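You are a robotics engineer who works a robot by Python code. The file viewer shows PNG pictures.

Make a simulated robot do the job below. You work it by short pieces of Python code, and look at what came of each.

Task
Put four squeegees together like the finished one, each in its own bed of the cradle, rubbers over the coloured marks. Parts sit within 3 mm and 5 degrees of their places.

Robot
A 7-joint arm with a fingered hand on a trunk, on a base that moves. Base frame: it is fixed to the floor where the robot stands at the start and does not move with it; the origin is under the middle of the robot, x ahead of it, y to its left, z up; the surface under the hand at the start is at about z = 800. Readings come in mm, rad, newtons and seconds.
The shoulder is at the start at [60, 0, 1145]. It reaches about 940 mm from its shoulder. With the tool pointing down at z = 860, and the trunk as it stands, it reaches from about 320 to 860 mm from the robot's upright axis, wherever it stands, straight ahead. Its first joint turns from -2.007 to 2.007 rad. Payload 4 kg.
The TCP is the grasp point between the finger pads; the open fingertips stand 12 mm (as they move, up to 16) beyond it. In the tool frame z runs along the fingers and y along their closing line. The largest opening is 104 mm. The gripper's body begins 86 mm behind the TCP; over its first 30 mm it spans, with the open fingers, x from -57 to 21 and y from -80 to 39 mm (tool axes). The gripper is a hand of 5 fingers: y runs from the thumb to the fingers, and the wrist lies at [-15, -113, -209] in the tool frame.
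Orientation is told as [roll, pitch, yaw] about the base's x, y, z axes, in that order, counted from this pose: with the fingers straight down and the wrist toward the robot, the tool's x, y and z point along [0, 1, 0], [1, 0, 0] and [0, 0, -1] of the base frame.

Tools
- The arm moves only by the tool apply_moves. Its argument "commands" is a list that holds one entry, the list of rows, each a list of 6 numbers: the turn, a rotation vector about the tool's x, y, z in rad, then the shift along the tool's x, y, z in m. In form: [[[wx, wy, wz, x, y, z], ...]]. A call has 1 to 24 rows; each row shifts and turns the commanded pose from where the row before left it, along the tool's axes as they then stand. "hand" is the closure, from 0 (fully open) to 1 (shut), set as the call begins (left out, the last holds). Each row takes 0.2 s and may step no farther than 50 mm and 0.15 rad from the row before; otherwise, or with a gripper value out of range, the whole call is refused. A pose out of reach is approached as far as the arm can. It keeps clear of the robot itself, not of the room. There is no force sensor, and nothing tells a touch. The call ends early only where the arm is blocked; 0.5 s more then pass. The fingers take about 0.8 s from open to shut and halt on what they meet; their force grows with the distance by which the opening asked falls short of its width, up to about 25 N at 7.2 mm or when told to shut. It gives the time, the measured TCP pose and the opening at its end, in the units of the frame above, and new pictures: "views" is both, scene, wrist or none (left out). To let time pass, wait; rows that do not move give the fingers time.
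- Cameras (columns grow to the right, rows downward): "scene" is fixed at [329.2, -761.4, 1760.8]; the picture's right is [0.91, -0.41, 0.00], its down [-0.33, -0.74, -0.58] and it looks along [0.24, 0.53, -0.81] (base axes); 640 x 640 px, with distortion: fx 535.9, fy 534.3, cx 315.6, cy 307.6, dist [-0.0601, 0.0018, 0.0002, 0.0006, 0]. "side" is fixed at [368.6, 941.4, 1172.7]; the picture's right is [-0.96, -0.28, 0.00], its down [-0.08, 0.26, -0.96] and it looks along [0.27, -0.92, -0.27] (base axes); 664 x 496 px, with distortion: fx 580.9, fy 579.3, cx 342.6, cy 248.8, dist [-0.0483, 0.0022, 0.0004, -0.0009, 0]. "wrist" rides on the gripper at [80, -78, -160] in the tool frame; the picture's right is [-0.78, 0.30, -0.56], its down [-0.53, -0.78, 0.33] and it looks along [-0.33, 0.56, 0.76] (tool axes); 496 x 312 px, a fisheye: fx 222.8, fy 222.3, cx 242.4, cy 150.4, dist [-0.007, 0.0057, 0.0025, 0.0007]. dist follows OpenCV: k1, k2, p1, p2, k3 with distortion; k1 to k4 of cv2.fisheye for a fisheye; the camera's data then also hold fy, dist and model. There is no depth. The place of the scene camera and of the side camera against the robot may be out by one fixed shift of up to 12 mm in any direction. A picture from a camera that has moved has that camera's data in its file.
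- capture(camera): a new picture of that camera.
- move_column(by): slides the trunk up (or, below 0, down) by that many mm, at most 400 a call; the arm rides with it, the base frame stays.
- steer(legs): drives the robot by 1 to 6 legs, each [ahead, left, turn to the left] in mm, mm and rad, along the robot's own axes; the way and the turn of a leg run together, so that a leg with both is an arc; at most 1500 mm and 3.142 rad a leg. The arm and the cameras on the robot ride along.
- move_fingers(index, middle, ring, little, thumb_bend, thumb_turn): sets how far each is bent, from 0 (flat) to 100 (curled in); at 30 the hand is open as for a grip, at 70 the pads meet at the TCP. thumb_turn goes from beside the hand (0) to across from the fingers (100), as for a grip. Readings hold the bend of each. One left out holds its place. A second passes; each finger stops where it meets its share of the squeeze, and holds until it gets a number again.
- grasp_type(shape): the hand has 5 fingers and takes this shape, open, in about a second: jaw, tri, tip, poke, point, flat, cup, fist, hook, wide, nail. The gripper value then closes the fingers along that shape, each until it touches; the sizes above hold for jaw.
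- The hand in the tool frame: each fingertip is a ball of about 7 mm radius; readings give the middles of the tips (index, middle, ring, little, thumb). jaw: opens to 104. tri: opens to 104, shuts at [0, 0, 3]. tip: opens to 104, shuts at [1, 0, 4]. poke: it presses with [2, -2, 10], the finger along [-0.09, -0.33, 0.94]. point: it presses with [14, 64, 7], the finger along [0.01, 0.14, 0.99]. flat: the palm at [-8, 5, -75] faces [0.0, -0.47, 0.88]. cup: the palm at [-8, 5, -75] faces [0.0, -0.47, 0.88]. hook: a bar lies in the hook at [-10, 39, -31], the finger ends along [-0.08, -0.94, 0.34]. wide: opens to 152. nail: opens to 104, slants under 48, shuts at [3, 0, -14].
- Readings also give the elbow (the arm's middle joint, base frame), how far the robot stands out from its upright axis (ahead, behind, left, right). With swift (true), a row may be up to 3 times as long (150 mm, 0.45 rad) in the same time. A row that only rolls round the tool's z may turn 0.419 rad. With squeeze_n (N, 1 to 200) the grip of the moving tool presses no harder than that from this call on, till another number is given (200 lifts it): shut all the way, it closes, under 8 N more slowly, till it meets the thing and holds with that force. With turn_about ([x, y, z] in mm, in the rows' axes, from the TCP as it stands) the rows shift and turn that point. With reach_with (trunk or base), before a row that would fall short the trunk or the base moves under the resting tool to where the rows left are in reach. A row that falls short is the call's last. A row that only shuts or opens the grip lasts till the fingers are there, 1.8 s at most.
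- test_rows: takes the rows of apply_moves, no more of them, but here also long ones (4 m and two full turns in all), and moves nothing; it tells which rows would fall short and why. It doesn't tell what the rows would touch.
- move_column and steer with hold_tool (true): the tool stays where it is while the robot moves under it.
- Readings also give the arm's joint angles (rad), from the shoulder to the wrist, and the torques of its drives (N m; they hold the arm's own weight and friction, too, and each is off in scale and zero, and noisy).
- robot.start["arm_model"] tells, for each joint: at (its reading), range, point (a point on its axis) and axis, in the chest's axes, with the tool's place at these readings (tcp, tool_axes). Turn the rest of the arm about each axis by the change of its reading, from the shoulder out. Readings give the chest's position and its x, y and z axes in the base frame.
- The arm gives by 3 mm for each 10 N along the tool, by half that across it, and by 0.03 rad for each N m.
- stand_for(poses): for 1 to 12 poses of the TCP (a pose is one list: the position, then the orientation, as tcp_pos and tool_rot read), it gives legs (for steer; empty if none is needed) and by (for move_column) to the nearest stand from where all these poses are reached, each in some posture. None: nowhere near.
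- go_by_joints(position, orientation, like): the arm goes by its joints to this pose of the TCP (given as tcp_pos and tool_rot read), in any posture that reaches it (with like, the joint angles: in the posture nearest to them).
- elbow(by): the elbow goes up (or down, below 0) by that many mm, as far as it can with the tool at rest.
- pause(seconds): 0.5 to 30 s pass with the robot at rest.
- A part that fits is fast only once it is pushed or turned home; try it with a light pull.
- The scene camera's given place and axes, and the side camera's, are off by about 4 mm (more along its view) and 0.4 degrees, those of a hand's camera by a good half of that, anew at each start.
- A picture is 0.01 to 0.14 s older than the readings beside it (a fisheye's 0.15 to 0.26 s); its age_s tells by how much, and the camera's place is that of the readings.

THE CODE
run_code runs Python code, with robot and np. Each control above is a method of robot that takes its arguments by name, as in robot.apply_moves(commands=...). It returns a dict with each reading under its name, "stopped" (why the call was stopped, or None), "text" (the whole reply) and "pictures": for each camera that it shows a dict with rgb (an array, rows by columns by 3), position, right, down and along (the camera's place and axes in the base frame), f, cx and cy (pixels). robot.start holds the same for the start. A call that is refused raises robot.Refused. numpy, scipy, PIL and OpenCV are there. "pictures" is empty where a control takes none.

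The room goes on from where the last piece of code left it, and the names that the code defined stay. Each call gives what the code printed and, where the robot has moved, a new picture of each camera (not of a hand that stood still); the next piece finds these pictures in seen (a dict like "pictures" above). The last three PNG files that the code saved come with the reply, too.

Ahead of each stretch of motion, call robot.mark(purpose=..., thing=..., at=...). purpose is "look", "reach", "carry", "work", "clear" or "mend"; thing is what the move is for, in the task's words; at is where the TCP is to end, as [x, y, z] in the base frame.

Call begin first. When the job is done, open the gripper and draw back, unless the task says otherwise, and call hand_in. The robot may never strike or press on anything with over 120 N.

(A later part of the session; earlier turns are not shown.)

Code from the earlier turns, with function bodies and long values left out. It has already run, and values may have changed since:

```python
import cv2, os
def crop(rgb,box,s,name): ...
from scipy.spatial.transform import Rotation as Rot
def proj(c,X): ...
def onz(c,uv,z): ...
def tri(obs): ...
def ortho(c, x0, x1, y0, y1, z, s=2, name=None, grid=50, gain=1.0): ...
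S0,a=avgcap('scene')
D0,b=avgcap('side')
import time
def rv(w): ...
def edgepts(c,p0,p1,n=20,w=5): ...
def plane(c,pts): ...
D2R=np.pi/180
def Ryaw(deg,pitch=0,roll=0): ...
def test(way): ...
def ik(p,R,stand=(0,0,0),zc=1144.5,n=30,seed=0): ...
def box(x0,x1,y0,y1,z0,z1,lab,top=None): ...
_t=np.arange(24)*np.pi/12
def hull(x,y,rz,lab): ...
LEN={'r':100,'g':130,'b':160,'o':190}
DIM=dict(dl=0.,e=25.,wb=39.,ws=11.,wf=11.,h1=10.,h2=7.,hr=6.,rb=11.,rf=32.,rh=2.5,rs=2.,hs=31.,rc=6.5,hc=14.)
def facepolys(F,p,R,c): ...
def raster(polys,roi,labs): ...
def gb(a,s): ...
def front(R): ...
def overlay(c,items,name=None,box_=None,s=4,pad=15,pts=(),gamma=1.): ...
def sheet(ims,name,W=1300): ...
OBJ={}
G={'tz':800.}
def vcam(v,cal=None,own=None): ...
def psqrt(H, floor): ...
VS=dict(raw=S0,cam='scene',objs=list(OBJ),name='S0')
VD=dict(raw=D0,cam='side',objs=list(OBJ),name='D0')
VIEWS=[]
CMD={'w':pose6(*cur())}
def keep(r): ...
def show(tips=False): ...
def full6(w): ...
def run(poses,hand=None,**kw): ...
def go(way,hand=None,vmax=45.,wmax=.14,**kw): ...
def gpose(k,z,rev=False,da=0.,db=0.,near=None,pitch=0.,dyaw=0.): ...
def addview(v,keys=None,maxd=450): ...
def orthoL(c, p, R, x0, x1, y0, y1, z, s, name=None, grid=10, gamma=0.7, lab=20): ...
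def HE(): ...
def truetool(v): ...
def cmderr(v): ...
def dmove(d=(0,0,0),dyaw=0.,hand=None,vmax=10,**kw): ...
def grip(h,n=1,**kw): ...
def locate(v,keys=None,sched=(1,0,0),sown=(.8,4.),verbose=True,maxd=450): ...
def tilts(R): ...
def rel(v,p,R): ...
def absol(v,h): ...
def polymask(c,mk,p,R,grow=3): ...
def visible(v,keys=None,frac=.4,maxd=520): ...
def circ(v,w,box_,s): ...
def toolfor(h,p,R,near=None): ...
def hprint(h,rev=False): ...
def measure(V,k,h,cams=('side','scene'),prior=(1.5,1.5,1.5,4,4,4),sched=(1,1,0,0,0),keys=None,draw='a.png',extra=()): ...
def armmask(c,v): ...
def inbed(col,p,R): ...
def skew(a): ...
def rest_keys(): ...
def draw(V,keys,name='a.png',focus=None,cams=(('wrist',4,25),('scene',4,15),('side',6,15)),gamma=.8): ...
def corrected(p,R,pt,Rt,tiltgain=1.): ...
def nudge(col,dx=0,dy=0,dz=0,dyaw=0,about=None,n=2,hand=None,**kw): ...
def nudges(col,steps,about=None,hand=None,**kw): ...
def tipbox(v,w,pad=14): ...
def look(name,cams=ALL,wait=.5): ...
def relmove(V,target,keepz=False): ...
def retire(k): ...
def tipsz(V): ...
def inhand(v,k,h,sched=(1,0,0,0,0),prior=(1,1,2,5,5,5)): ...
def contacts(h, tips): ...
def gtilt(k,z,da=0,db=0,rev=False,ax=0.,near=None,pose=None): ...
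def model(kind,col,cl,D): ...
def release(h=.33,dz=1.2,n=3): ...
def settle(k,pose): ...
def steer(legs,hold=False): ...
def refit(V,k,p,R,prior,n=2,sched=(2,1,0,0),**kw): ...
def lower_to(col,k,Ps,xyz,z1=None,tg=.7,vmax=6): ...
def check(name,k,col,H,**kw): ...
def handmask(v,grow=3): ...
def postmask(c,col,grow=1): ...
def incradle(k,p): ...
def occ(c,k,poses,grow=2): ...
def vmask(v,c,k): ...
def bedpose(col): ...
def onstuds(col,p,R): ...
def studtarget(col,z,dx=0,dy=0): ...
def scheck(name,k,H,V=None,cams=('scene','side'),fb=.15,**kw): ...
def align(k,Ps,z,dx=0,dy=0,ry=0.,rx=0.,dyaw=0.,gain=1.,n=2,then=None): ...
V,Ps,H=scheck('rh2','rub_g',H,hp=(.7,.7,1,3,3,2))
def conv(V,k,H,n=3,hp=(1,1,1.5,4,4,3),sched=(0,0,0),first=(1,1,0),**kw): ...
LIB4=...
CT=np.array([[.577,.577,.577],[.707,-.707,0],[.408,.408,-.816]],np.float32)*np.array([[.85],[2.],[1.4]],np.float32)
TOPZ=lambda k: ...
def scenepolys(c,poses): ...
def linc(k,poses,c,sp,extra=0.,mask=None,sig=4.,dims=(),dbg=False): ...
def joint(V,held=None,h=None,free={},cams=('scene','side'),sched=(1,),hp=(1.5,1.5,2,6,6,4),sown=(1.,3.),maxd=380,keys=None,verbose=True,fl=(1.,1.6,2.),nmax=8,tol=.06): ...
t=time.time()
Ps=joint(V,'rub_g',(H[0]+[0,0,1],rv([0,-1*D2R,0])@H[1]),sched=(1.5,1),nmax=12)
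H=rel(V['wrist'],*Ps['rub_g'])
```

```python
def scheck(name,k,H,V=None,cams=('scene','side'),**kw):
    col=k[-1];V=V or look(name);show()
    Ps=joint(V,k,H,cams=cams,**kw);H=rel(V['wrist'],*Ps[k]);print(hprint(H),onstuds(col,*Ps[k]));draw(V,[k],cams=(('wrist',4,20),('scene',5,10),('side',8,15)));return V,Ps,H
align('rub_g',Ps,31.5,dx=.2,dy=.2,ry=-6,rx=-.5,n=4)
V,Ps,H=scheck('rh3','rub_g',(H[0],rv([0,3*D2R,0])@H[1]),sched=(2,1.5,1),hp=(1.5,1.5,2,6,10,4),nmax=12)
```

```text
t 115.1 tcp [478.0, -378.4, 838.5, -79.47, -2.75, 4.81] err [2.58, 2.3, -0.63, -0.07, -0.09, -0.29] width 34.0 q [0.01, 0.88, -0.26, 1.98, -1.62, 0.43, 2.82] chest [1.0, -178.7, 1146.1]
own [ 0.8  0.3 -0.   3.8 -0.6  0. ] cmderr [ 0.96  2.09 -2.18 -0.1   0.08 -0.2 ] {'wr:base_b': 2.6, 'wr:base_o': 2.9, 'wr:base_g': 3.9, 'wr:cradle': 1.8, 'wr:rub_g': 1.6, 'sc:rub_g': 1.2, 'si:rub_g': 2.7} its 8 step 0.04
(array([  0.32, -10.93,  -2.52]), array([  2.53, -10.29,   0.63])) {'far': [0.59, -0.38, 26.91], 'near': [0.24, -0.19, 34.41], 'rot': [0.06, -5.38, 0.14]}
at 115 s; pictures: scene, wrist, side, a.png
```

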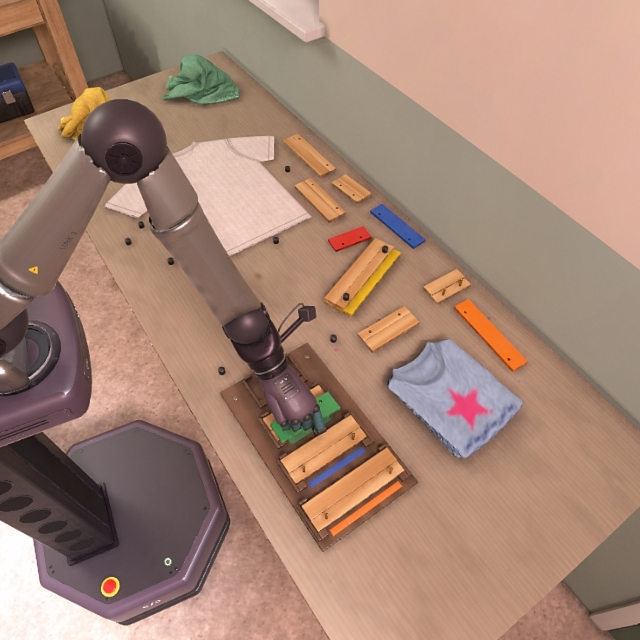

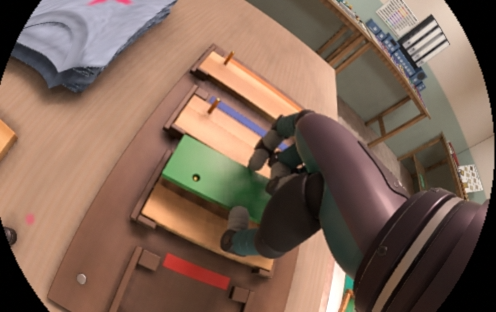

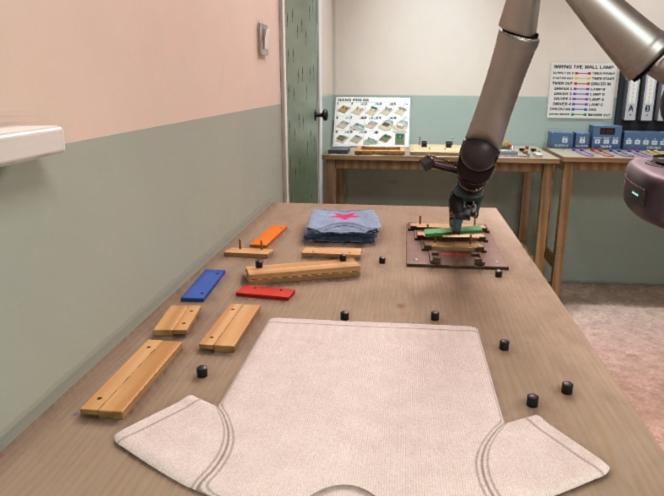

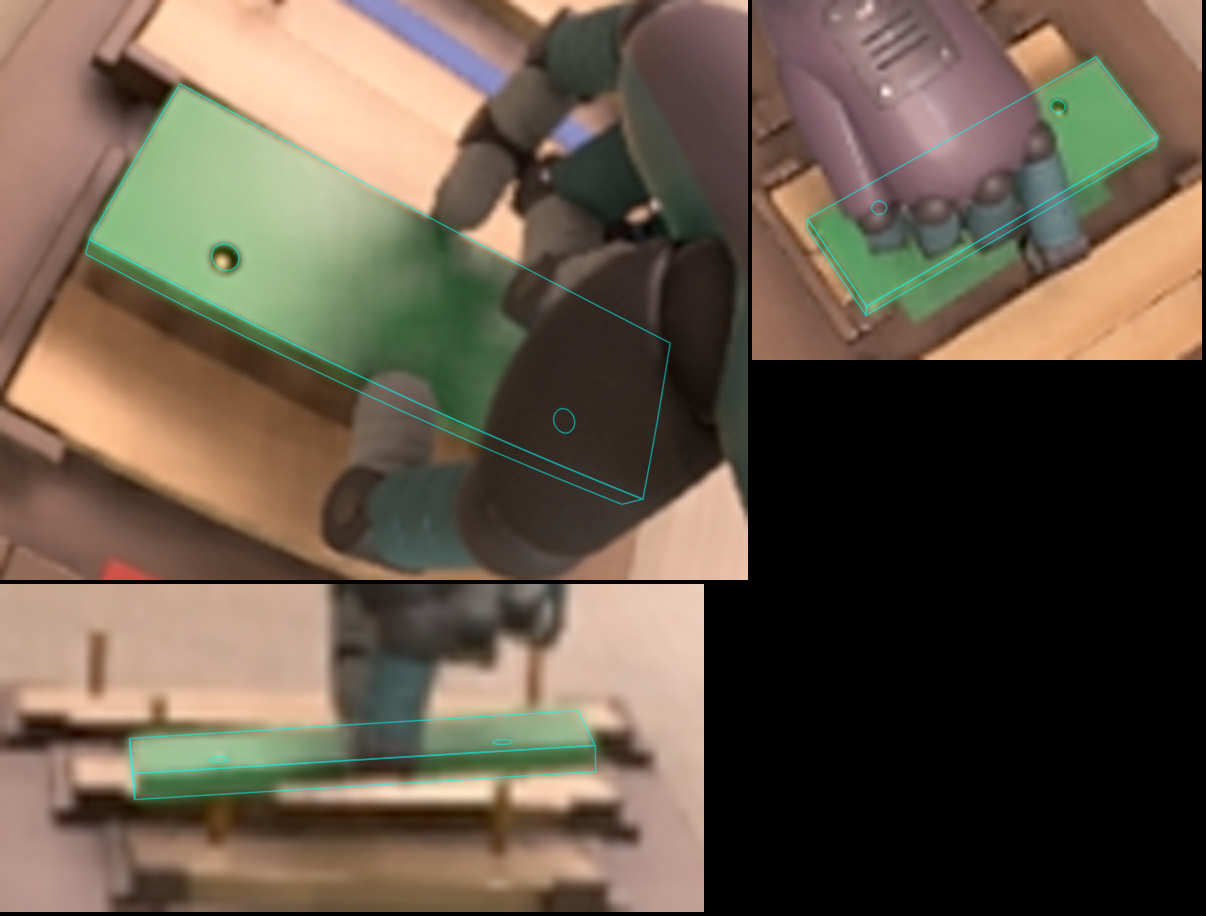

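```python
align('rub_g',Ps,27.5,dx=0,dy=0,ry=-4,n=3,then=(-2,-4))
V,Ps,H=scheck('rh4','rub_g',H,sched=(2,1.5,1),hp=(1.5,1.5,2,6,10,4),nmax=10)
```

```text
t 117.2 tcp [476.3, -379.3, 830.5, -79.98, -2.52, 6.19] err [0.46, 1.61, -1.42, -0.38, 0.1, -0.29] width 34.0 q [0.01, 0.9, -0.26, 1.98, -1.7, 0.42, 2.94] chest [1.0, -178.7, 1146.1]
own [ 1.2  1.2  0.   4.7 -1.7 -0.1] cmderr [ 0.5   1.85 -1.76 -0.33  0.29 -0.13] {'wr:base_b': 2.9, 'wr:base_o': 3.7, 'wr:base_g': 4.2, 'wr:cradle': 1.8, 'wr:rub_g': 0.5, 'sc:rub_g': 1.5, 'si:rub_g': 0.7} its 6 step 0.06
(array([  0.51, -10.86,  -2.84]), array([ 1.61, -8.18,  0.28])) {'far': [0.39, 0.14, 23.0], 'near': [0.34, 0.31, 25.54], 'rot': [0.72, -1.82, 0.13]}
at 117 s; pictures: scene, wrist, side, a.png
```

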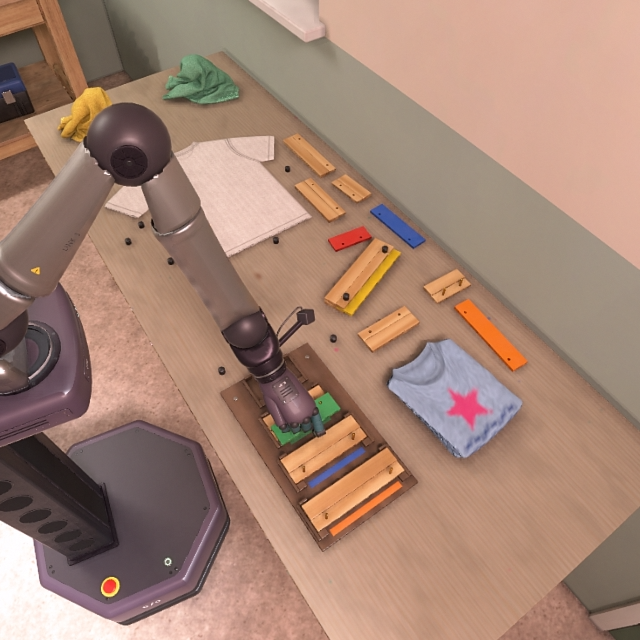

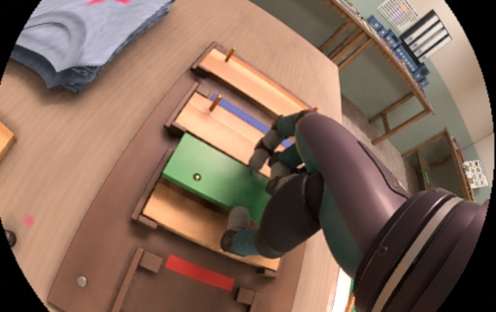

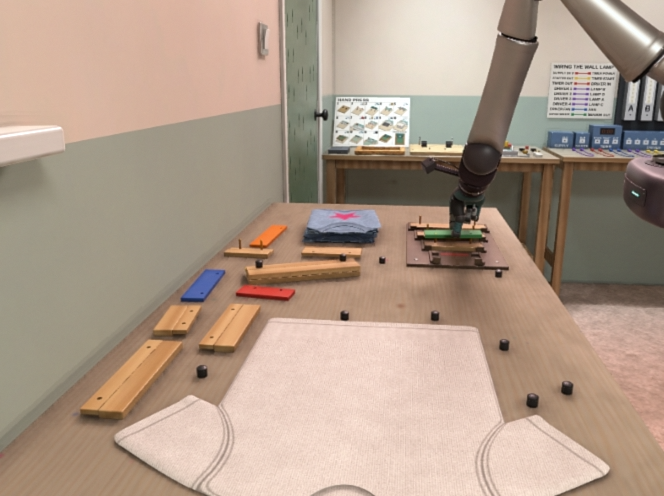

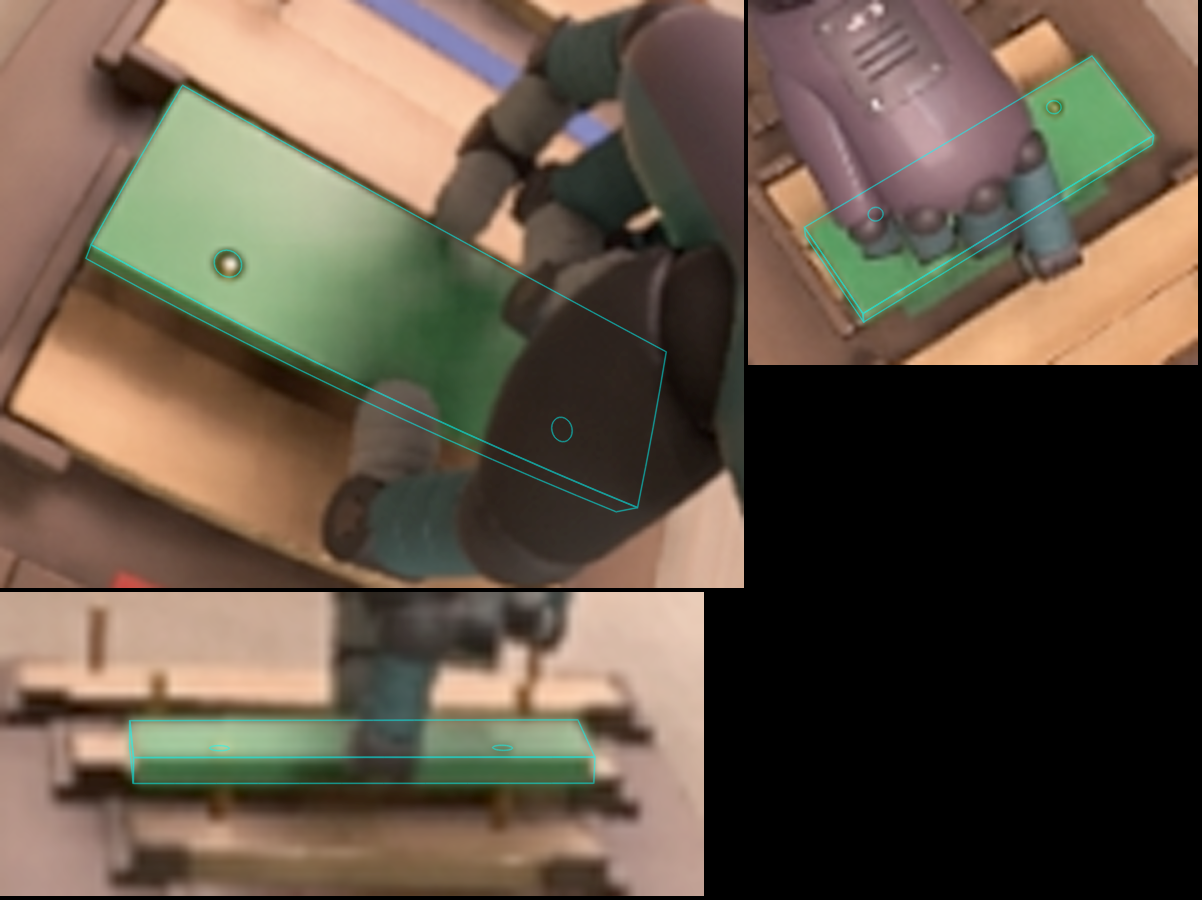

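```python
align('rub_g',Ps,8.8,dx=0,dy=0,ry=-3.5,rx=.3,n=6);show(True)
robot.mark(purpose='clear',thing='green rubber',at=[490,-350,890])
grip(1-49/104,n=2);show(True)
w=CMD['w'];go([[w[0],w[1],w[2]+30]+w[3:],[w[0]+25,w[1]+35,875,w[3]+8,0,0]],vmax=30)
def placed(k,z):
    o=OBJ[k];o['p'],o['R']=studtarget(k[-1],z);o.update(held=False,dz=DIM['pt']+z)
placed('rub_g',DIM['h2'])
VA=look('a4');show(True)
Ps=joint(VA,free={'rub_g':[1,1,1.5,3,3,1]});print(onstuds('g',*Ps['rub_g']));draw(VA,['rub_g'])
```

```text
t 119.1 tcp [477.6, -378.9, 815.1, -79.87, -2.23, 4.64] err [1.49, 1.73, -1.29, -0.19, -0.04, -0.17] width 33.8 q [0.01, 0.95, -0.25, 1.95, -1.66, 0.42, 2.89] chest [1.1, -178.8, 1146.1]
  bend [68.0, 100.0, 100.0, 100.0, 47.0, 100.0] tips [[2.6, 24.3, -12.9], [-8.9, -2.1, -57.3], [-24.1, -5.0, -64.2], [-37.0, -6.2, -68.5], [2.1, -25.7, -14.8]] tau [-0.74, -15.47, -3.53, -4.19, -0.36, 0.72, -0.29]
t 120.7 tcp [477.4, -379.1, 815.4, -79.98, -2.06, 4.64] err [1.29, 1.53, -0.99, -0.3, 0.13, -0.17] width 48.7 q [0.01, 0.95, -0.25, 1.95, -1.66, 0.42, 2.89] chest [1.0, -178.8, 1146.1]
  bend [59.0, 93.0, 96.0, 97.0, 38.0, 100.0] tips [[1.5, 31.9, -12.4], [-9.3, -3.1, -46.9], [-24.8, -7.0, -56.5], [-36.2, -6.4, -64.1], [-0.9, -32.0, -14.2]] tau [-1.22, -15.48, -3.04, -4.05, -0.27, 0.6, -0.34]
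t 122.7 tcp [502.7, -344.2, 873.3, -72.02, -0.06, 0.06] err [1.59, 1.43, -1.7, -0.34, -0.06, 0.06] width 48.7 q [0.05, 0.77, -0.13, 1.92, -1.3, 0.51, 2.31] chest [1.0, -178.7, 1146.1]
  bend [59.0, 93.0, 95.0, 96.0, 38.0, 100.0] tips [[1.5, 31.9, -12.4], [-9.3, -3.1, -46.9], [-24.8, -7.0, -56.5], [-36.1, -9.0, -62.0], [0.4, -32.5, -13.8]] tau [-1.03, -15.14, -2.31, -5.53, -0.47, 0.37, -0.29]
own [-0.9  0.  -0.8  5.6  2.1 -3.2] cmderr [ 1.18  1.52 -2.93 -0.54  0.34  0.01] {'wr:top_g': 2.5, 'wr:rub_g': 3.3, 'wr:base_b': 1.6, 'wr:base_o': 3.1, 'wr:base_g': 2.2, 'wr:cap_6': 4.3, 'wr:cradle': 3.2, 'sc:rub_g': 2.2, 'si:rub_g': 5.4} its 9 step 0.09
{'far': [-0.34, 0.32, 7.86], 'near': [-0.34, 0.39, 7.46], 'rot': [0.39, 0.28, 0.05]}
at 123 s; pictures: scene, wrist, side, a.png
```

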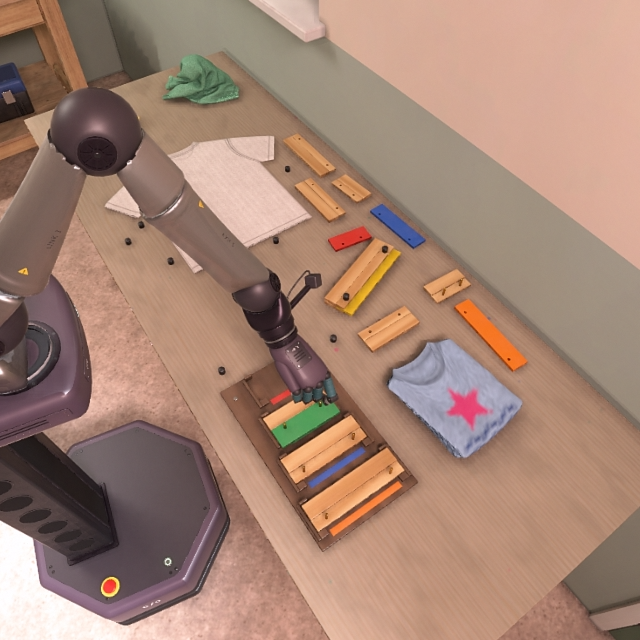

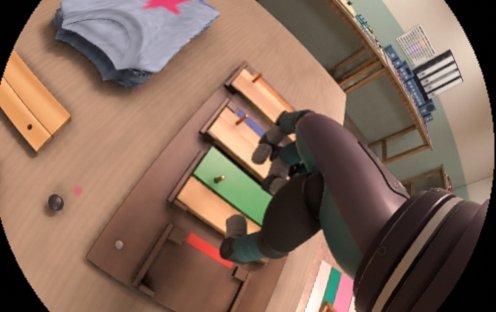

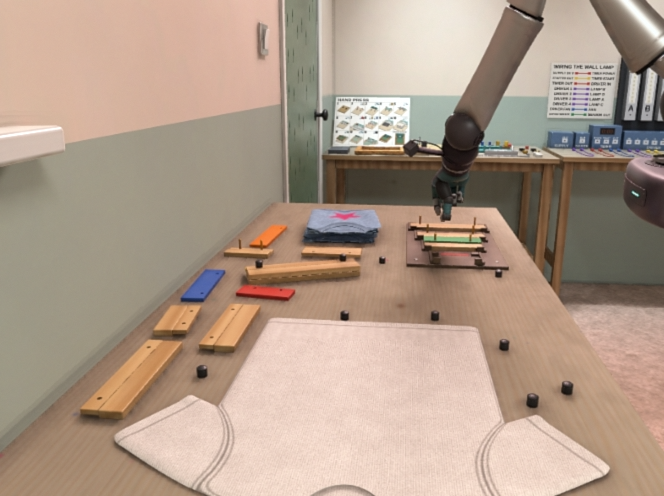

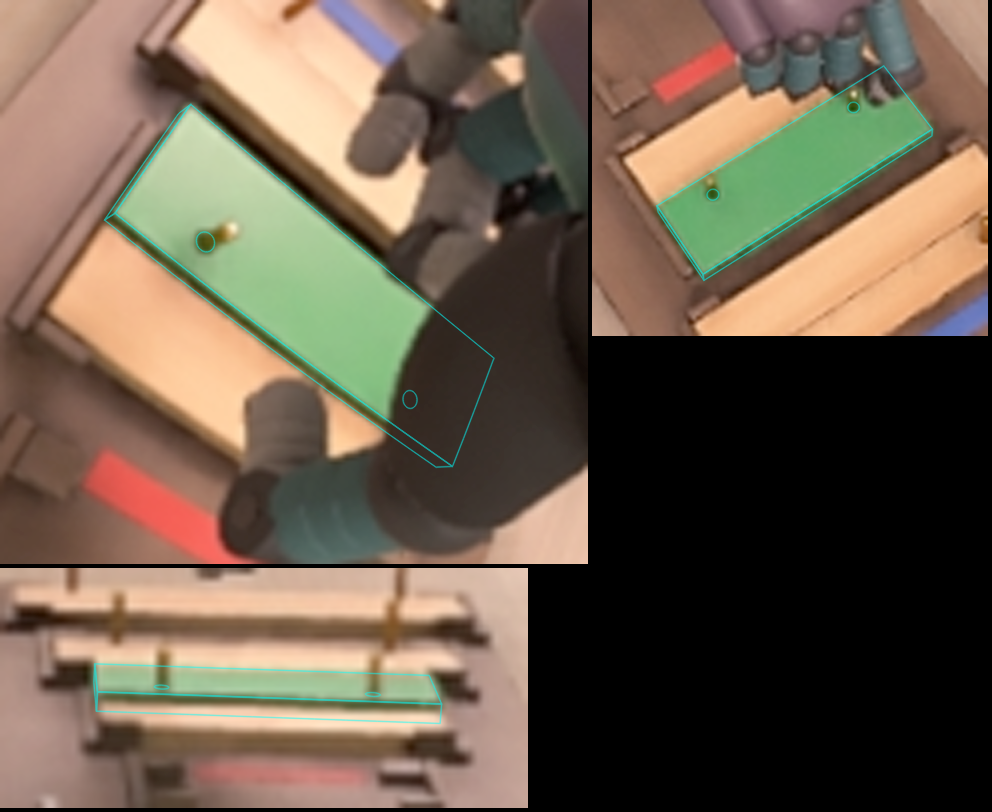

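```python
def rubseated(col):
    def mk(cl,D):
        L=(LEN[col]+D['dl'])/2;F=model('rub',col,cl,D)
        return [f if f[2]!='rc' else box(-L,L,-D['rb'],D['rf'],D['h1']-D['h2'],D['hr'],'r')[2] for f in F]
    return mk
OBJ['rub_g']['mk']=rubseated('g')
Ps=joint(VA,free={'rub_g':[1,1,1.5,3,3,1]});print(onstuds('g',*Ps['rub_g']));settle('rub_g',Ps['rub_g'])
cS,cD=vcam(VS),vcam(VD)
e1=edgepts(S0,(335,46),(635,261),w=8);e2=edgepts(D0,(70,146),(275,107),w=8)
n1,d1=plane(cS,e1);n2,d2=plane(cD,e2);WL=np.array([np.linalg.solve(np.array([n1,n2,[0,1,0]]),[d1,d2,y]) for y in (-400,400)]);print(WL.round(1))
print(np.array([onz(cS,uv,G['tz']) for uv in [(222,52),(300,117),(400,205),(500,297),(600,393)]]).round(1))
wn=np.array([WL[1,1]-WL[0,1],WL[0,0]-WL[1,0],0]);wn/=np.linalg.norm(wn);print(np.degrees(np.arctan2(wn[1],wn[0])))
walld=lambda p:float((WL[0]-np.asarray(p,float)[:3])@wn)
for k in ('rub_o','rub_b','base_r','top_r','top_o','top_b','rub_r','top_g'): g=gpose(k,0,near=0);print(k,np.round(g[:4],1),round(walld(g),1))
ortho(cS,780,1050,-480,480,G['tz'],1.5,'a.png')
for nm,p,y in [('rub_o',(920,-350,795),7),('base_r',(872,-205,812),-82),('rub_r',(770,20,795),92),('redbed',(460,-265,820),-80),('top_r',(850,180,812),17)]:
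    s=ik(p,Ryaw(y),(130,-200,0),n=6);print(nm,len(s),[(round(m,2),q.round(2).tolist()) for m,q in s[:1]])
```

```text
own [-0.9  0.  -0.7  5.7  2.3 -3. ] cmderr [ 1.13  1.55 -2.9  -0.53  0.34  0.  ] {'wr:top_g': 4.8, 'wr:rub_g': 2.1, 'wr:base_b': 1.1, 'wr:base_o': 4.3, 'wr:base_g': 3.4, 'wr:cap_6': 4.5, 'wr:cradle': 2.8, 'sc:rub_g': 1.5, 'si:rub_g': 2.2} its 8 step 0.04
{'far': [-0.39, 0.21, 7.98], 'near': [-0.39, 0.17, 7.64], 'rot': [0.27, 0.24, -0.03]}
[[1036.9 -400.  1097. ]
 [ 882.2  400.  1103. ]]
[[ 765.2 1007.9  801.5]
 [ 860.   539.1  801.5]
 [ 944.2   78.5  801.5]
 [1003.4 -276.7  801.5]
 [1046.6 -563.8  801.5]]
10.94913119233547
rub_o [ 920.2 -350.5  801.5    6.7] 105.2
rub_b [897.8  15.1 801.5  13.3] 57.8
base_r [ 906.2 -202.1  801.5  -82.2] 90.7
top_r [ 851.9  180.6  801.5 -163.5] 71.3
top_o [806.6 356.6 801.5  10.2] 82.4
top_b [759.  177.7 801.5  10. ] 163.1
rub_r [769.6  22.7 801.5  92.2] 182.1
top_g [ 727.3 -250.6  801.5   99.8] 275.7
rub_o 6 [(np.float64(0.65), [0.12, 1.49, -0.48, 0.68, -1.95, -0.59, 2.11])]
base_r 3 [(np.float64(0.52), [-0.39, 1.6, -0.96, 0.56, 0.35, 1.17, 1.61])]
rub_r 5 [(np.float64(0.89), [0.17, 1.49, 0.83, 0.93, -0.25, 0.85, -1.48])]
redbed 2 [(np.float64(0.3), [-0.99, 1.12, -0.77, 2.36, 0.93, 0.08, 0.97])]
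top_r 6 [(np.float64(0.63), [-0.61, 1.43, -0.2, 0.67, -0.02, 0.43, 0.36])]
at 123 s; pictures: a.png
```

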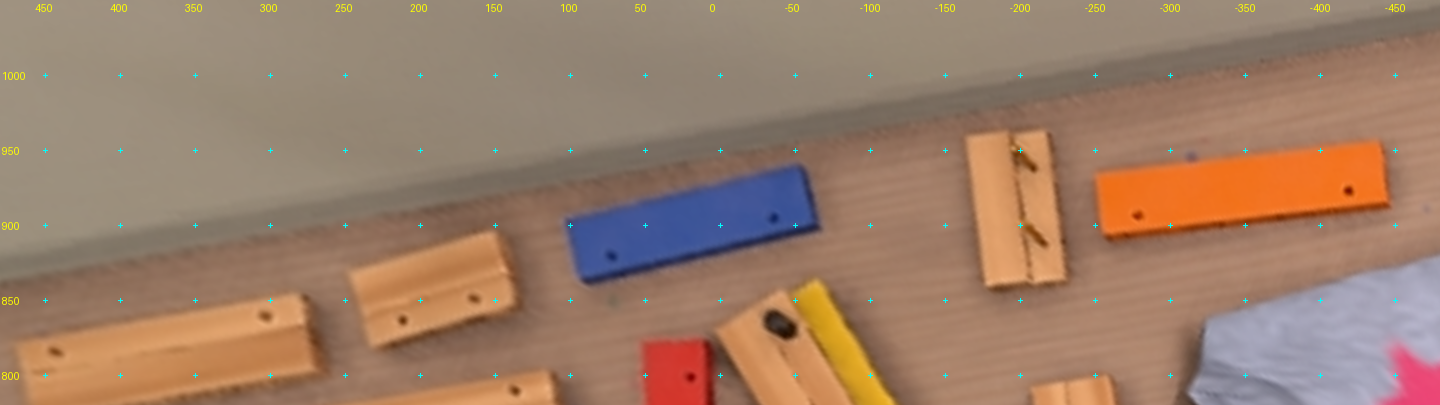

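```python
def balls(v,w,B,box_,s):
    c=vcam(v);t,R=truetool(w);im=overlay(c,[],box_=box_,s=s,gamma=.7)
    for X,r in B:
        X=t+R@np.array(X,float);d=X-c['position'];d/=np.linalg.norm(d);a=np.cross(d,[0,0,1]);a/=np.linalg.norm(a);b=np.cross(d,a)
        u=proj(c,X+r*(np.cos(_t)[:,None]*a+np.sin(_t)[:,None]*b))
        for q in ((u-box_[:2]+.5)*s-.5).round().astype(int): cv2.circle(im,(int(q[0]),int(q[1])),1,(0,255,255),-1)
    return im
byname={v['name']:v for v in VIEWS}
w=byname['rg2wr'];t,R=truetool(w)
X,e=tri([(vcam(byname['rg2sc']),(274.5,228.5)),(vcam(byname['rg2si']),(373,206))]);print(R.T@(X-t),e)
B=[(R.T@(X-t),18),((2,48,-24),7.5),((6,56,-48),8.5)]
def bx(c,w,X,r):
    t,R=truetool(w);u=proj(vcam(c),t+R@np.array(X,float)).round().astype(int);return (int(u[0]-r),int(u[1]-r),int(u[0]+r),int(u[1]+r))
sheet([balls(byname[n+c],byname[n+'wr'],B,bx(byname[n+c],byname[n+'wr'],X_,r),8) for n,c,X_,r in (('rg2','sc',B[0][0],25),('rg2','si',B[0][0],25),('m1','si',B[0][0],25),('rg2','sc',(0,40,-30),25),('rg2','wr',(0,45,-35),35))],'a.png')
```

```text
[  75.09920528  -64.65034687 -166.19241486] [array([ 2.83, -2.28]), array([4.04, 1.83])]
at 123 s; pictures: a.png
```

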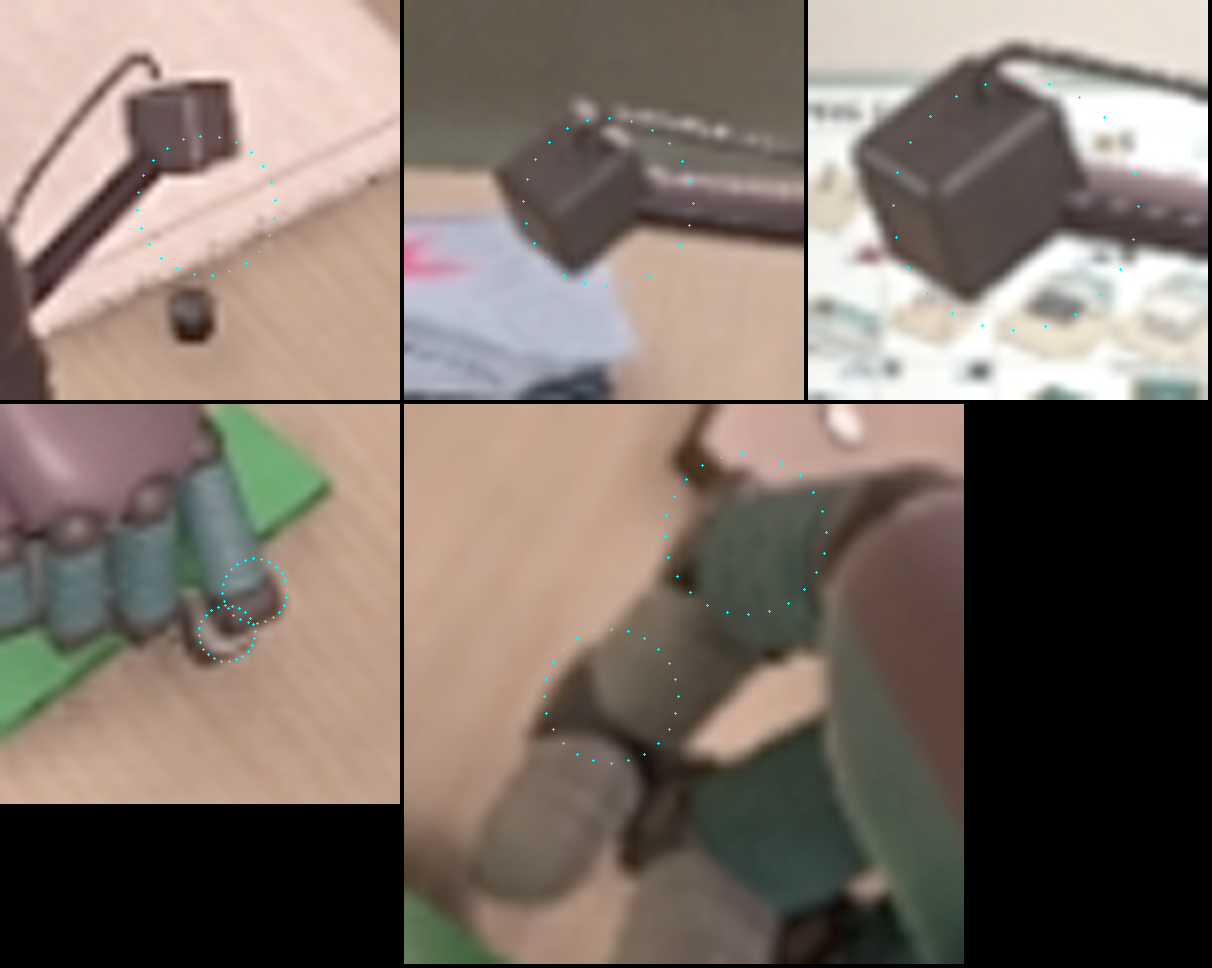

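```python
print(onz(cD,(302.5,241.5),G['tz']).round(),onz(cD,(374,243),G['tz']).round())
print(tri([(cS,(425,342)),(cD,(306,227))]))
for z in (830,840,850): print(z,[onz(cS,uv,z)[:2].round().tolist() for uv in ((427,341),(450,340),(485,367),(521,401))])
sheet([orthoL(vcam(u),np.array([0,0,0.]),np.eye(3),640,1000,-560,-180,z,1.8,grid=20,lab=40) for u,z in ((VS,835),(byname['bmwr'],835),(VA['wrist'],835),(byname['bmwr'],801.5))],'a.png',W=1400)
```

```text
[ 827. -335.  801.] [ 659. -370.  801.]
(array([ 791.73890428, -316.78915844,  833.68986311]), [array([ 7.22, -6.91]), array([7.72, 4.35])])
830 [[776.0, -323.0], [821.0, -341.0], [851.0, -425.0], [871.0, -517.0]]
840 [[771.0, -328.0], [816.0, -345.0], [845.0, -429.0], [865.0, -520.0]]
850 [[766.0, -333.0], [810.0, -350.0], [839.0, -432.0], [859.0, -523.0]]
at 123 s; pictures: a.png
```

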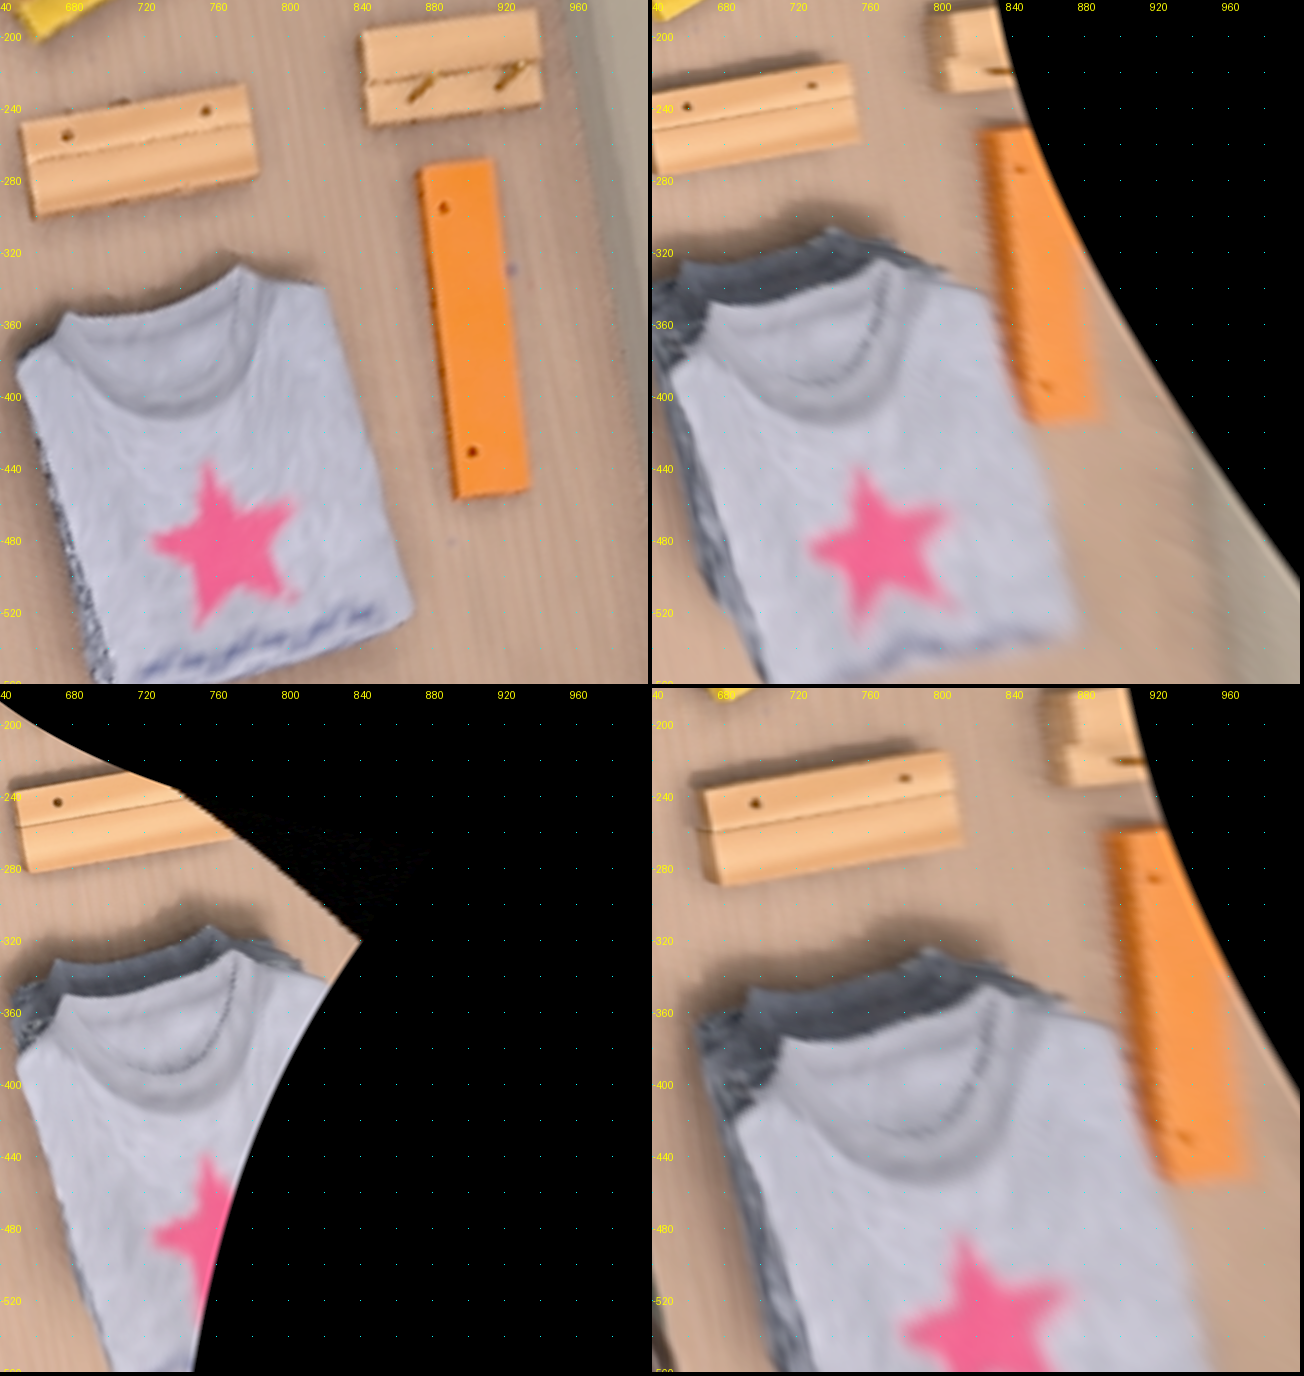

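```python
g=gpose('rub_o',20,da=5.5,near=0)
robot.mark(purpose='reach',thing='orange rubber',at=[float(x) for x in gpose('rub_o',-6,near=0)[:3]])
steer([[130,-20,0]])
way=[[g[0]-60,g[1],885,-5],[g[0]-6,g[1],860,g[3]],g];print(test([full6(x) for x in way]))
```

```text
robot [130.7, -199.2, -0.001] 
t 124.4 tcp [633.5, -363.7, 872.9, -72.02, -0.06, 0.06] err [1.59, 1.43, -1.7, -0.34, -0.06, 0.06] width 48.7 q [0.05, 0.77, -0.13, 1.92, -1.3, 0.51, 2.31] chest [133.0, -199.9, 1145.3]
every row is in reach
fingertips at the last pose, as now bent (base frame): [[951.0, -352.0, 834.0], [917.0, -366.0, 869.0], [916.0, -383.0, 877.0], [916.0, -395.0, 883.0], [888.0, -360.0, 835.0]]
at 124 s; pictures: scene, wrist, side
```

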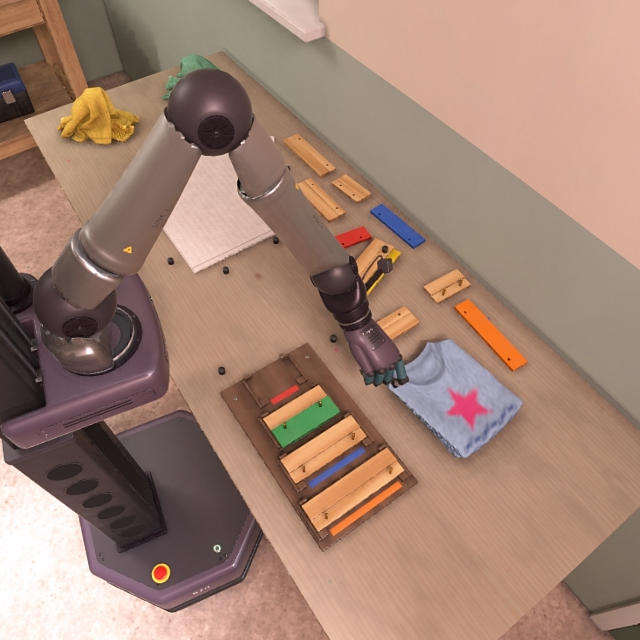

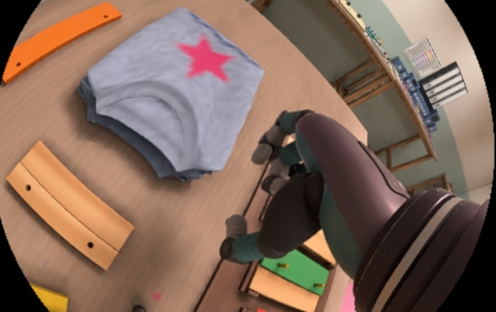

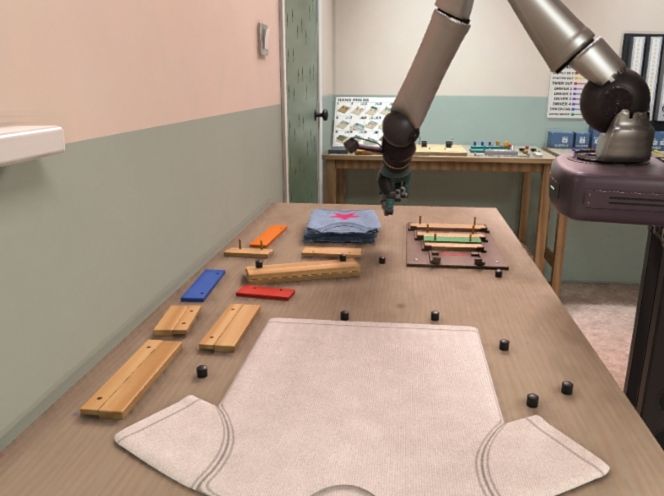

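```python
way[-1]=gpose('rub_o',10,da=5.5,near=0)
go(way,hand=1-47.5/104)
def hover(name,k,sown=(1.5,4),prior=(2,2,.05,.05,.05,2),**kw):
    V=look(name);show(True);Ps=joint(V,free={k:list(prior)},sown=sown,**kw);o=OBJ[k]
    print('moved',(Ps[k][0]-o['p']).round(2),round(front(Ps[k][1])-front(o['R']),2),'tips over table',tipsz(V),'tips in part',contacts(rel(V['wrist'],*Ps[k]),V['wrist']['tips']))
    settle(k,Ps[k]);draw(V,[k]);return V
V=hover('ro','rub_o')
```

```text
t 128.6 tcp [921.8, -357.4, 810.5, 6.25, 0.11, -0.0] err [0.96, -1.41, -0.96, -0.5, 0.11, -0.0] width 47.1 q [0.59, 1.58, 0.99, 0.7, -1.02, 0.56, -0.14] chest [133.0, -200.8, 1148.9]
  bend [60.0, 93.0, 95.0, 96.0, 39.0, 100.0] tips [[1.2, 31.1, -13.7], [-9.3, -3.1, -46.9], [-24.8, -7.0, -56.5], [-36.1, -9.0, -62.0], [0.6, -30.7, -15.3]] tau [-1.21, -22.89, 3.64, -5.62, -0.07, -1.07, -0.31]
own [ 0.7 -0.7 -0.4  8.3  3.5  4.8] cmderr [-0.28 -1.28 -1.8  -0.32  0.29  0.53] {'wr:rub_o': 0.6, 'wr:base_r': 1.7, 'sc:rub_o': 2.0, 'si:rub_o': 0.9} its 8 step 0.02
moved [ 0.02  0.2  -0.  ] -0.14 tips over table [21.8 55.  23.7] tips in part [[5.9, 41.0, 21.8], [16.6, 6.9, 55.0], [6.4, -20.8, 23.7]]
at 129 s; pictures: scene, wrist, side, a.png
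```

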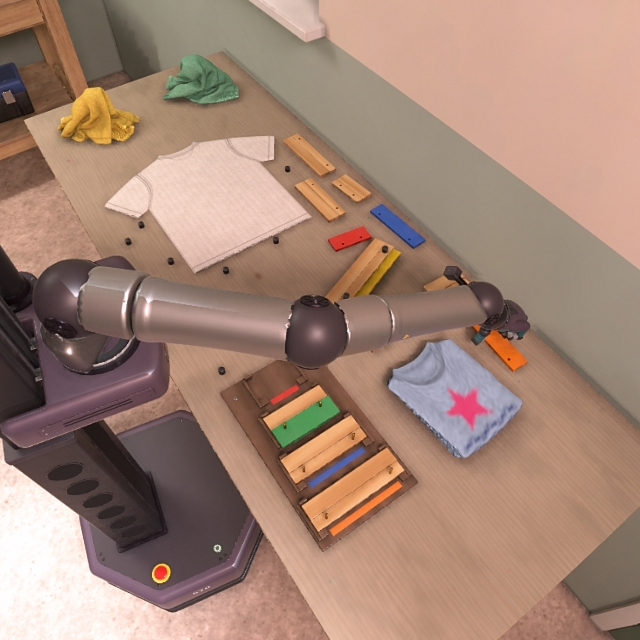

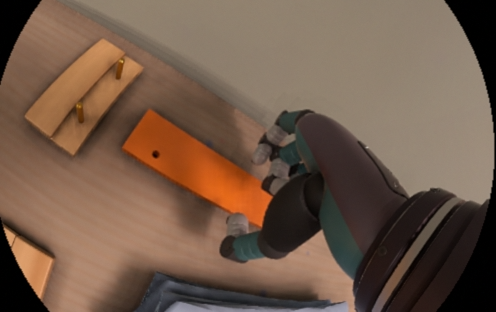

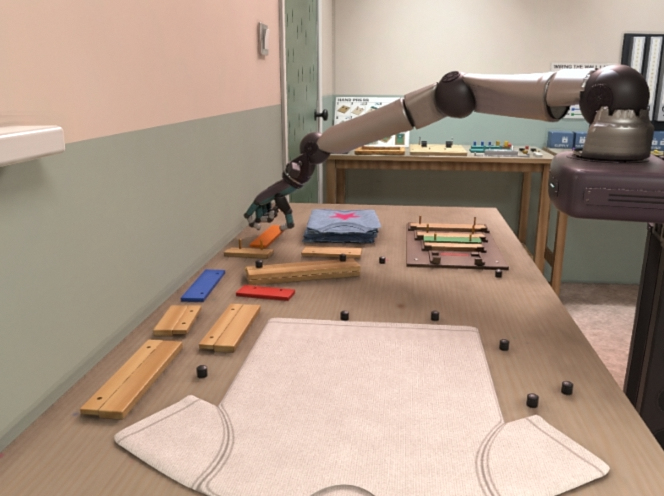

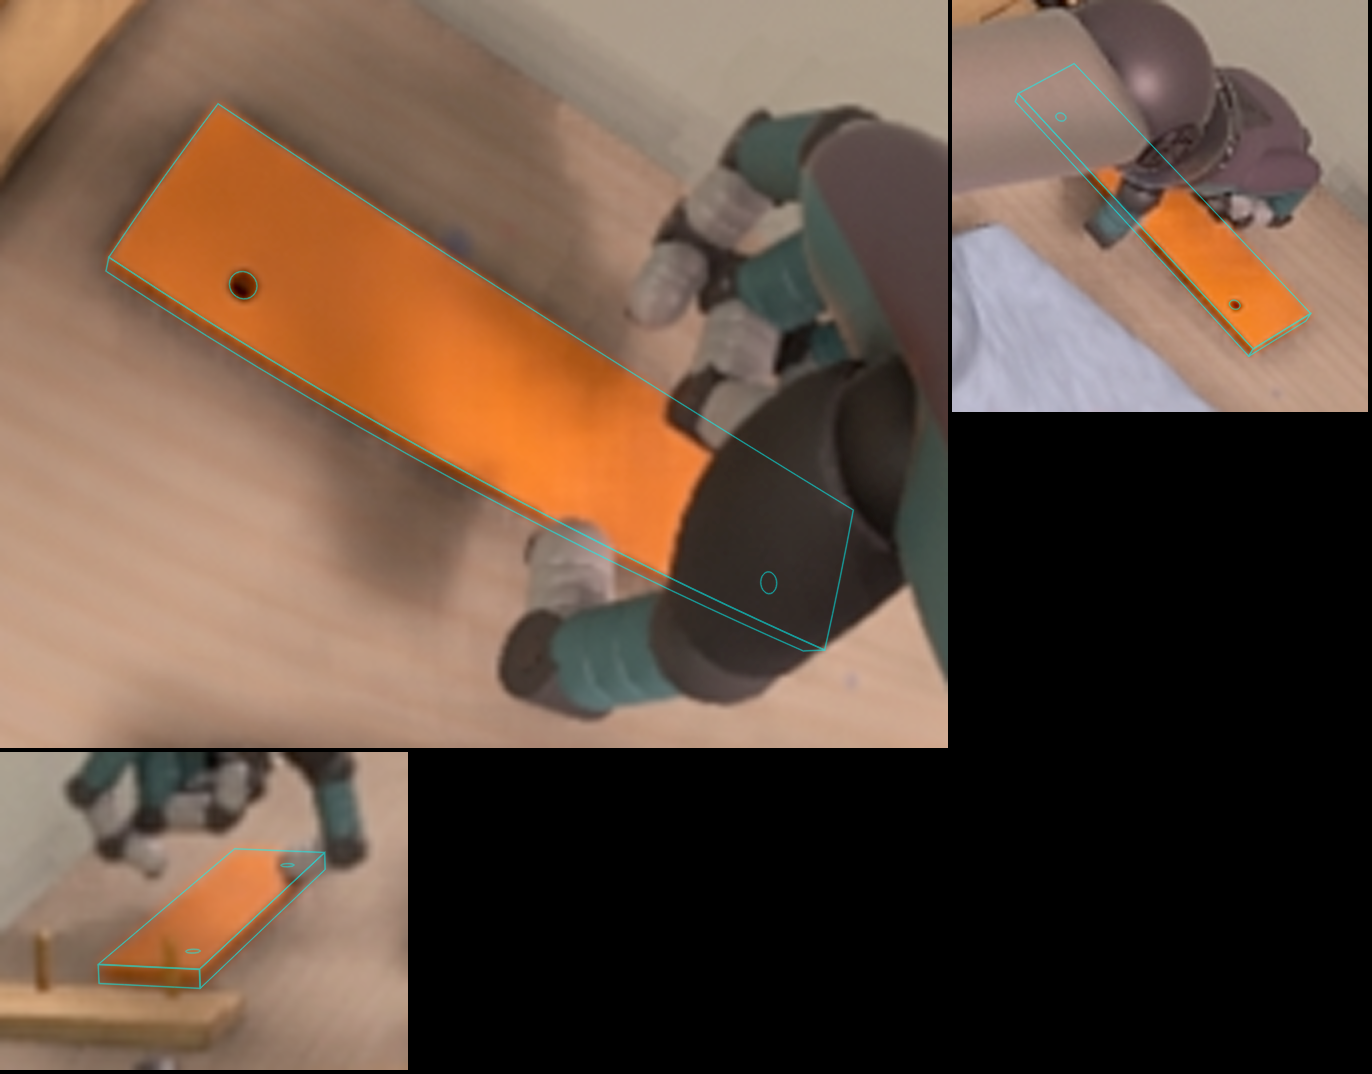

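```python
w=relmove(V,gpose('rub_o',-7.2,da=6,near=0));w1=w.copy();w1[2]+=9
go([w1,w],vmax=8);show(True)
grip(1,squeeze_n=6);show(True)
keep(robot.move_fingers(little=76));show(True)
def gripcheck(name,k,prior=(3,3,1.,3,3,4),**kw):
    V=look(name);show(True);Ps=joint(V,free={k:list(prior)},sched=(2,1),**kw);H=rel(V['wrist'],*Ps[k])
    print(hprint(H),'moved',(Ps[k][0]-OBJ[k]['p']).round(1),tilts(Ps[k][1]),'contacts',contacts(H,V['wrist']['tips']),'little',((V['wrist']['tips'][3]-H[0])@H[1]).round(1));draw(V,[k]);return V,Ps,H
VG,Ps,H=gripcheck('rog','rub_o')
```

```text
t 129.7 tcp [922.4, -356.1, 795.2, 6.25, -0.34, -0.11] err [1.22, -1.07, -0.86, -0.67, -0.06, 0.41] width 47.1 q [0.58, 1.6, 0.98, 0.69, -1.02, 0.53, -0.14] chest [133.0, -200.7, 1148.9]
  bend [60.0, 93.0, 95.0, 96.0, 39.0, 100.0] tips [[1.2, 31.1, -13.7], [-9.3, -3.1, -46.9], [-24.8, -7.0, -56.5], [-36.1, -9.0, -62.0], [0.6, -30.7, -15.3]] tau [-0.74, -22.72, 3.51, -5.36, -0.07, -1.17, -0.36]
t 131.2 tcp [920.7, -356.3, 795.0, 6.25, -0.34, -0.23] err [-0.48, -1.27, -1.06, -0.67, -0.06, 0.3] width 36.3 q [0.58, 1.6, 0.98, 0.69, -1.02, 0.53, -0.14] chest [132.9, -200.9, 1149.0]
  bend [68.0, 97.0, 99.0, 100.0, 46.0, 100.0] tips [[2.6, 25.3, -13.9], [-9.1, -4.0, -53.4], [-24.8, -8.0, -60.6], [-35.8, -7.4, -67.4], [1.2, -26.7, -14.5]] tau [-1.59, -22.84, 3.92, -5.14, 0.05, -1.05, -0.34]
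t 132.1 tcp [920.8, -356.1, 795.0, 6.25, -0.34, -0.11] err [-0.38, -1.07, -1.06, -0.67, -0.06, 0.41] width 36.5 q [0.58, 1.6, 0.98, 0.69, -1.02, 0.53, -0.14] chest [132.8, -200.9, 1148.9]
  bend [68.0, 99.0, 100.0, 98.0, 46.0, 100.0] tips [[2.6, 25.3, -13.9], [-8.7, -4.5, -57.2], [-24.4, -5.5, -62.9], [-34.7, -7.1, -64.3], [1.6, -25.8, -15.4]] tau [-1.97, -22.71, 3.73, -4.89, 0.03, -1.05, -0.31]
t 132.6 tcp [920.8, -356.1, 795.0, 6.25, -0.34, -0.11] err [-0.38, -1.07, -1.06, -0.67, -0.06, 0.41] width 36.5 q [0.58, 1.6, 0.98, 0.69, -1.02, 0.53, -0.14] chest [132.9, -200.9, 1148.9]
  bend [68.0, 99.0, 100.0, 98.0, 46.0, 100.0] tips [[2.6, 25.3, -13.9], [-8.7, -4.5, -57.2], [-24.4, -5.5, -62.9], [-34.7, -7.1, -64.3], [1.6, -25.8, -15.4]] tau [-1.86, -22.71, 3.68, -4.88, 0.03, -1.04, -0.27]
own [-0.7  0.7  1.2  3.6  6.2  3.8] cmderr [-0.94 -1.52 -0.44 -0.57  0.29  0.48] {'wr:rub_o': 0.7, 'wr:base_r': 2.4, 'sc:rub_o': 1.6, 'si:rub_o': 0.9} its 6 step 0.04
(array([  6.01, -10.86,  -6.38]), array([-0.13, -0.09, -0.43])) moved [-1.2 -0.2  0.5] [0.14 0.13] contacts [[3.7, 36.1, 7.4], [14.8, 6.4, 50.8], [4.3, -15.0, 9.0]] little [40.8  3.6 57.8]
at 133 s; pictures: scene, wrist, side, a.png
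```

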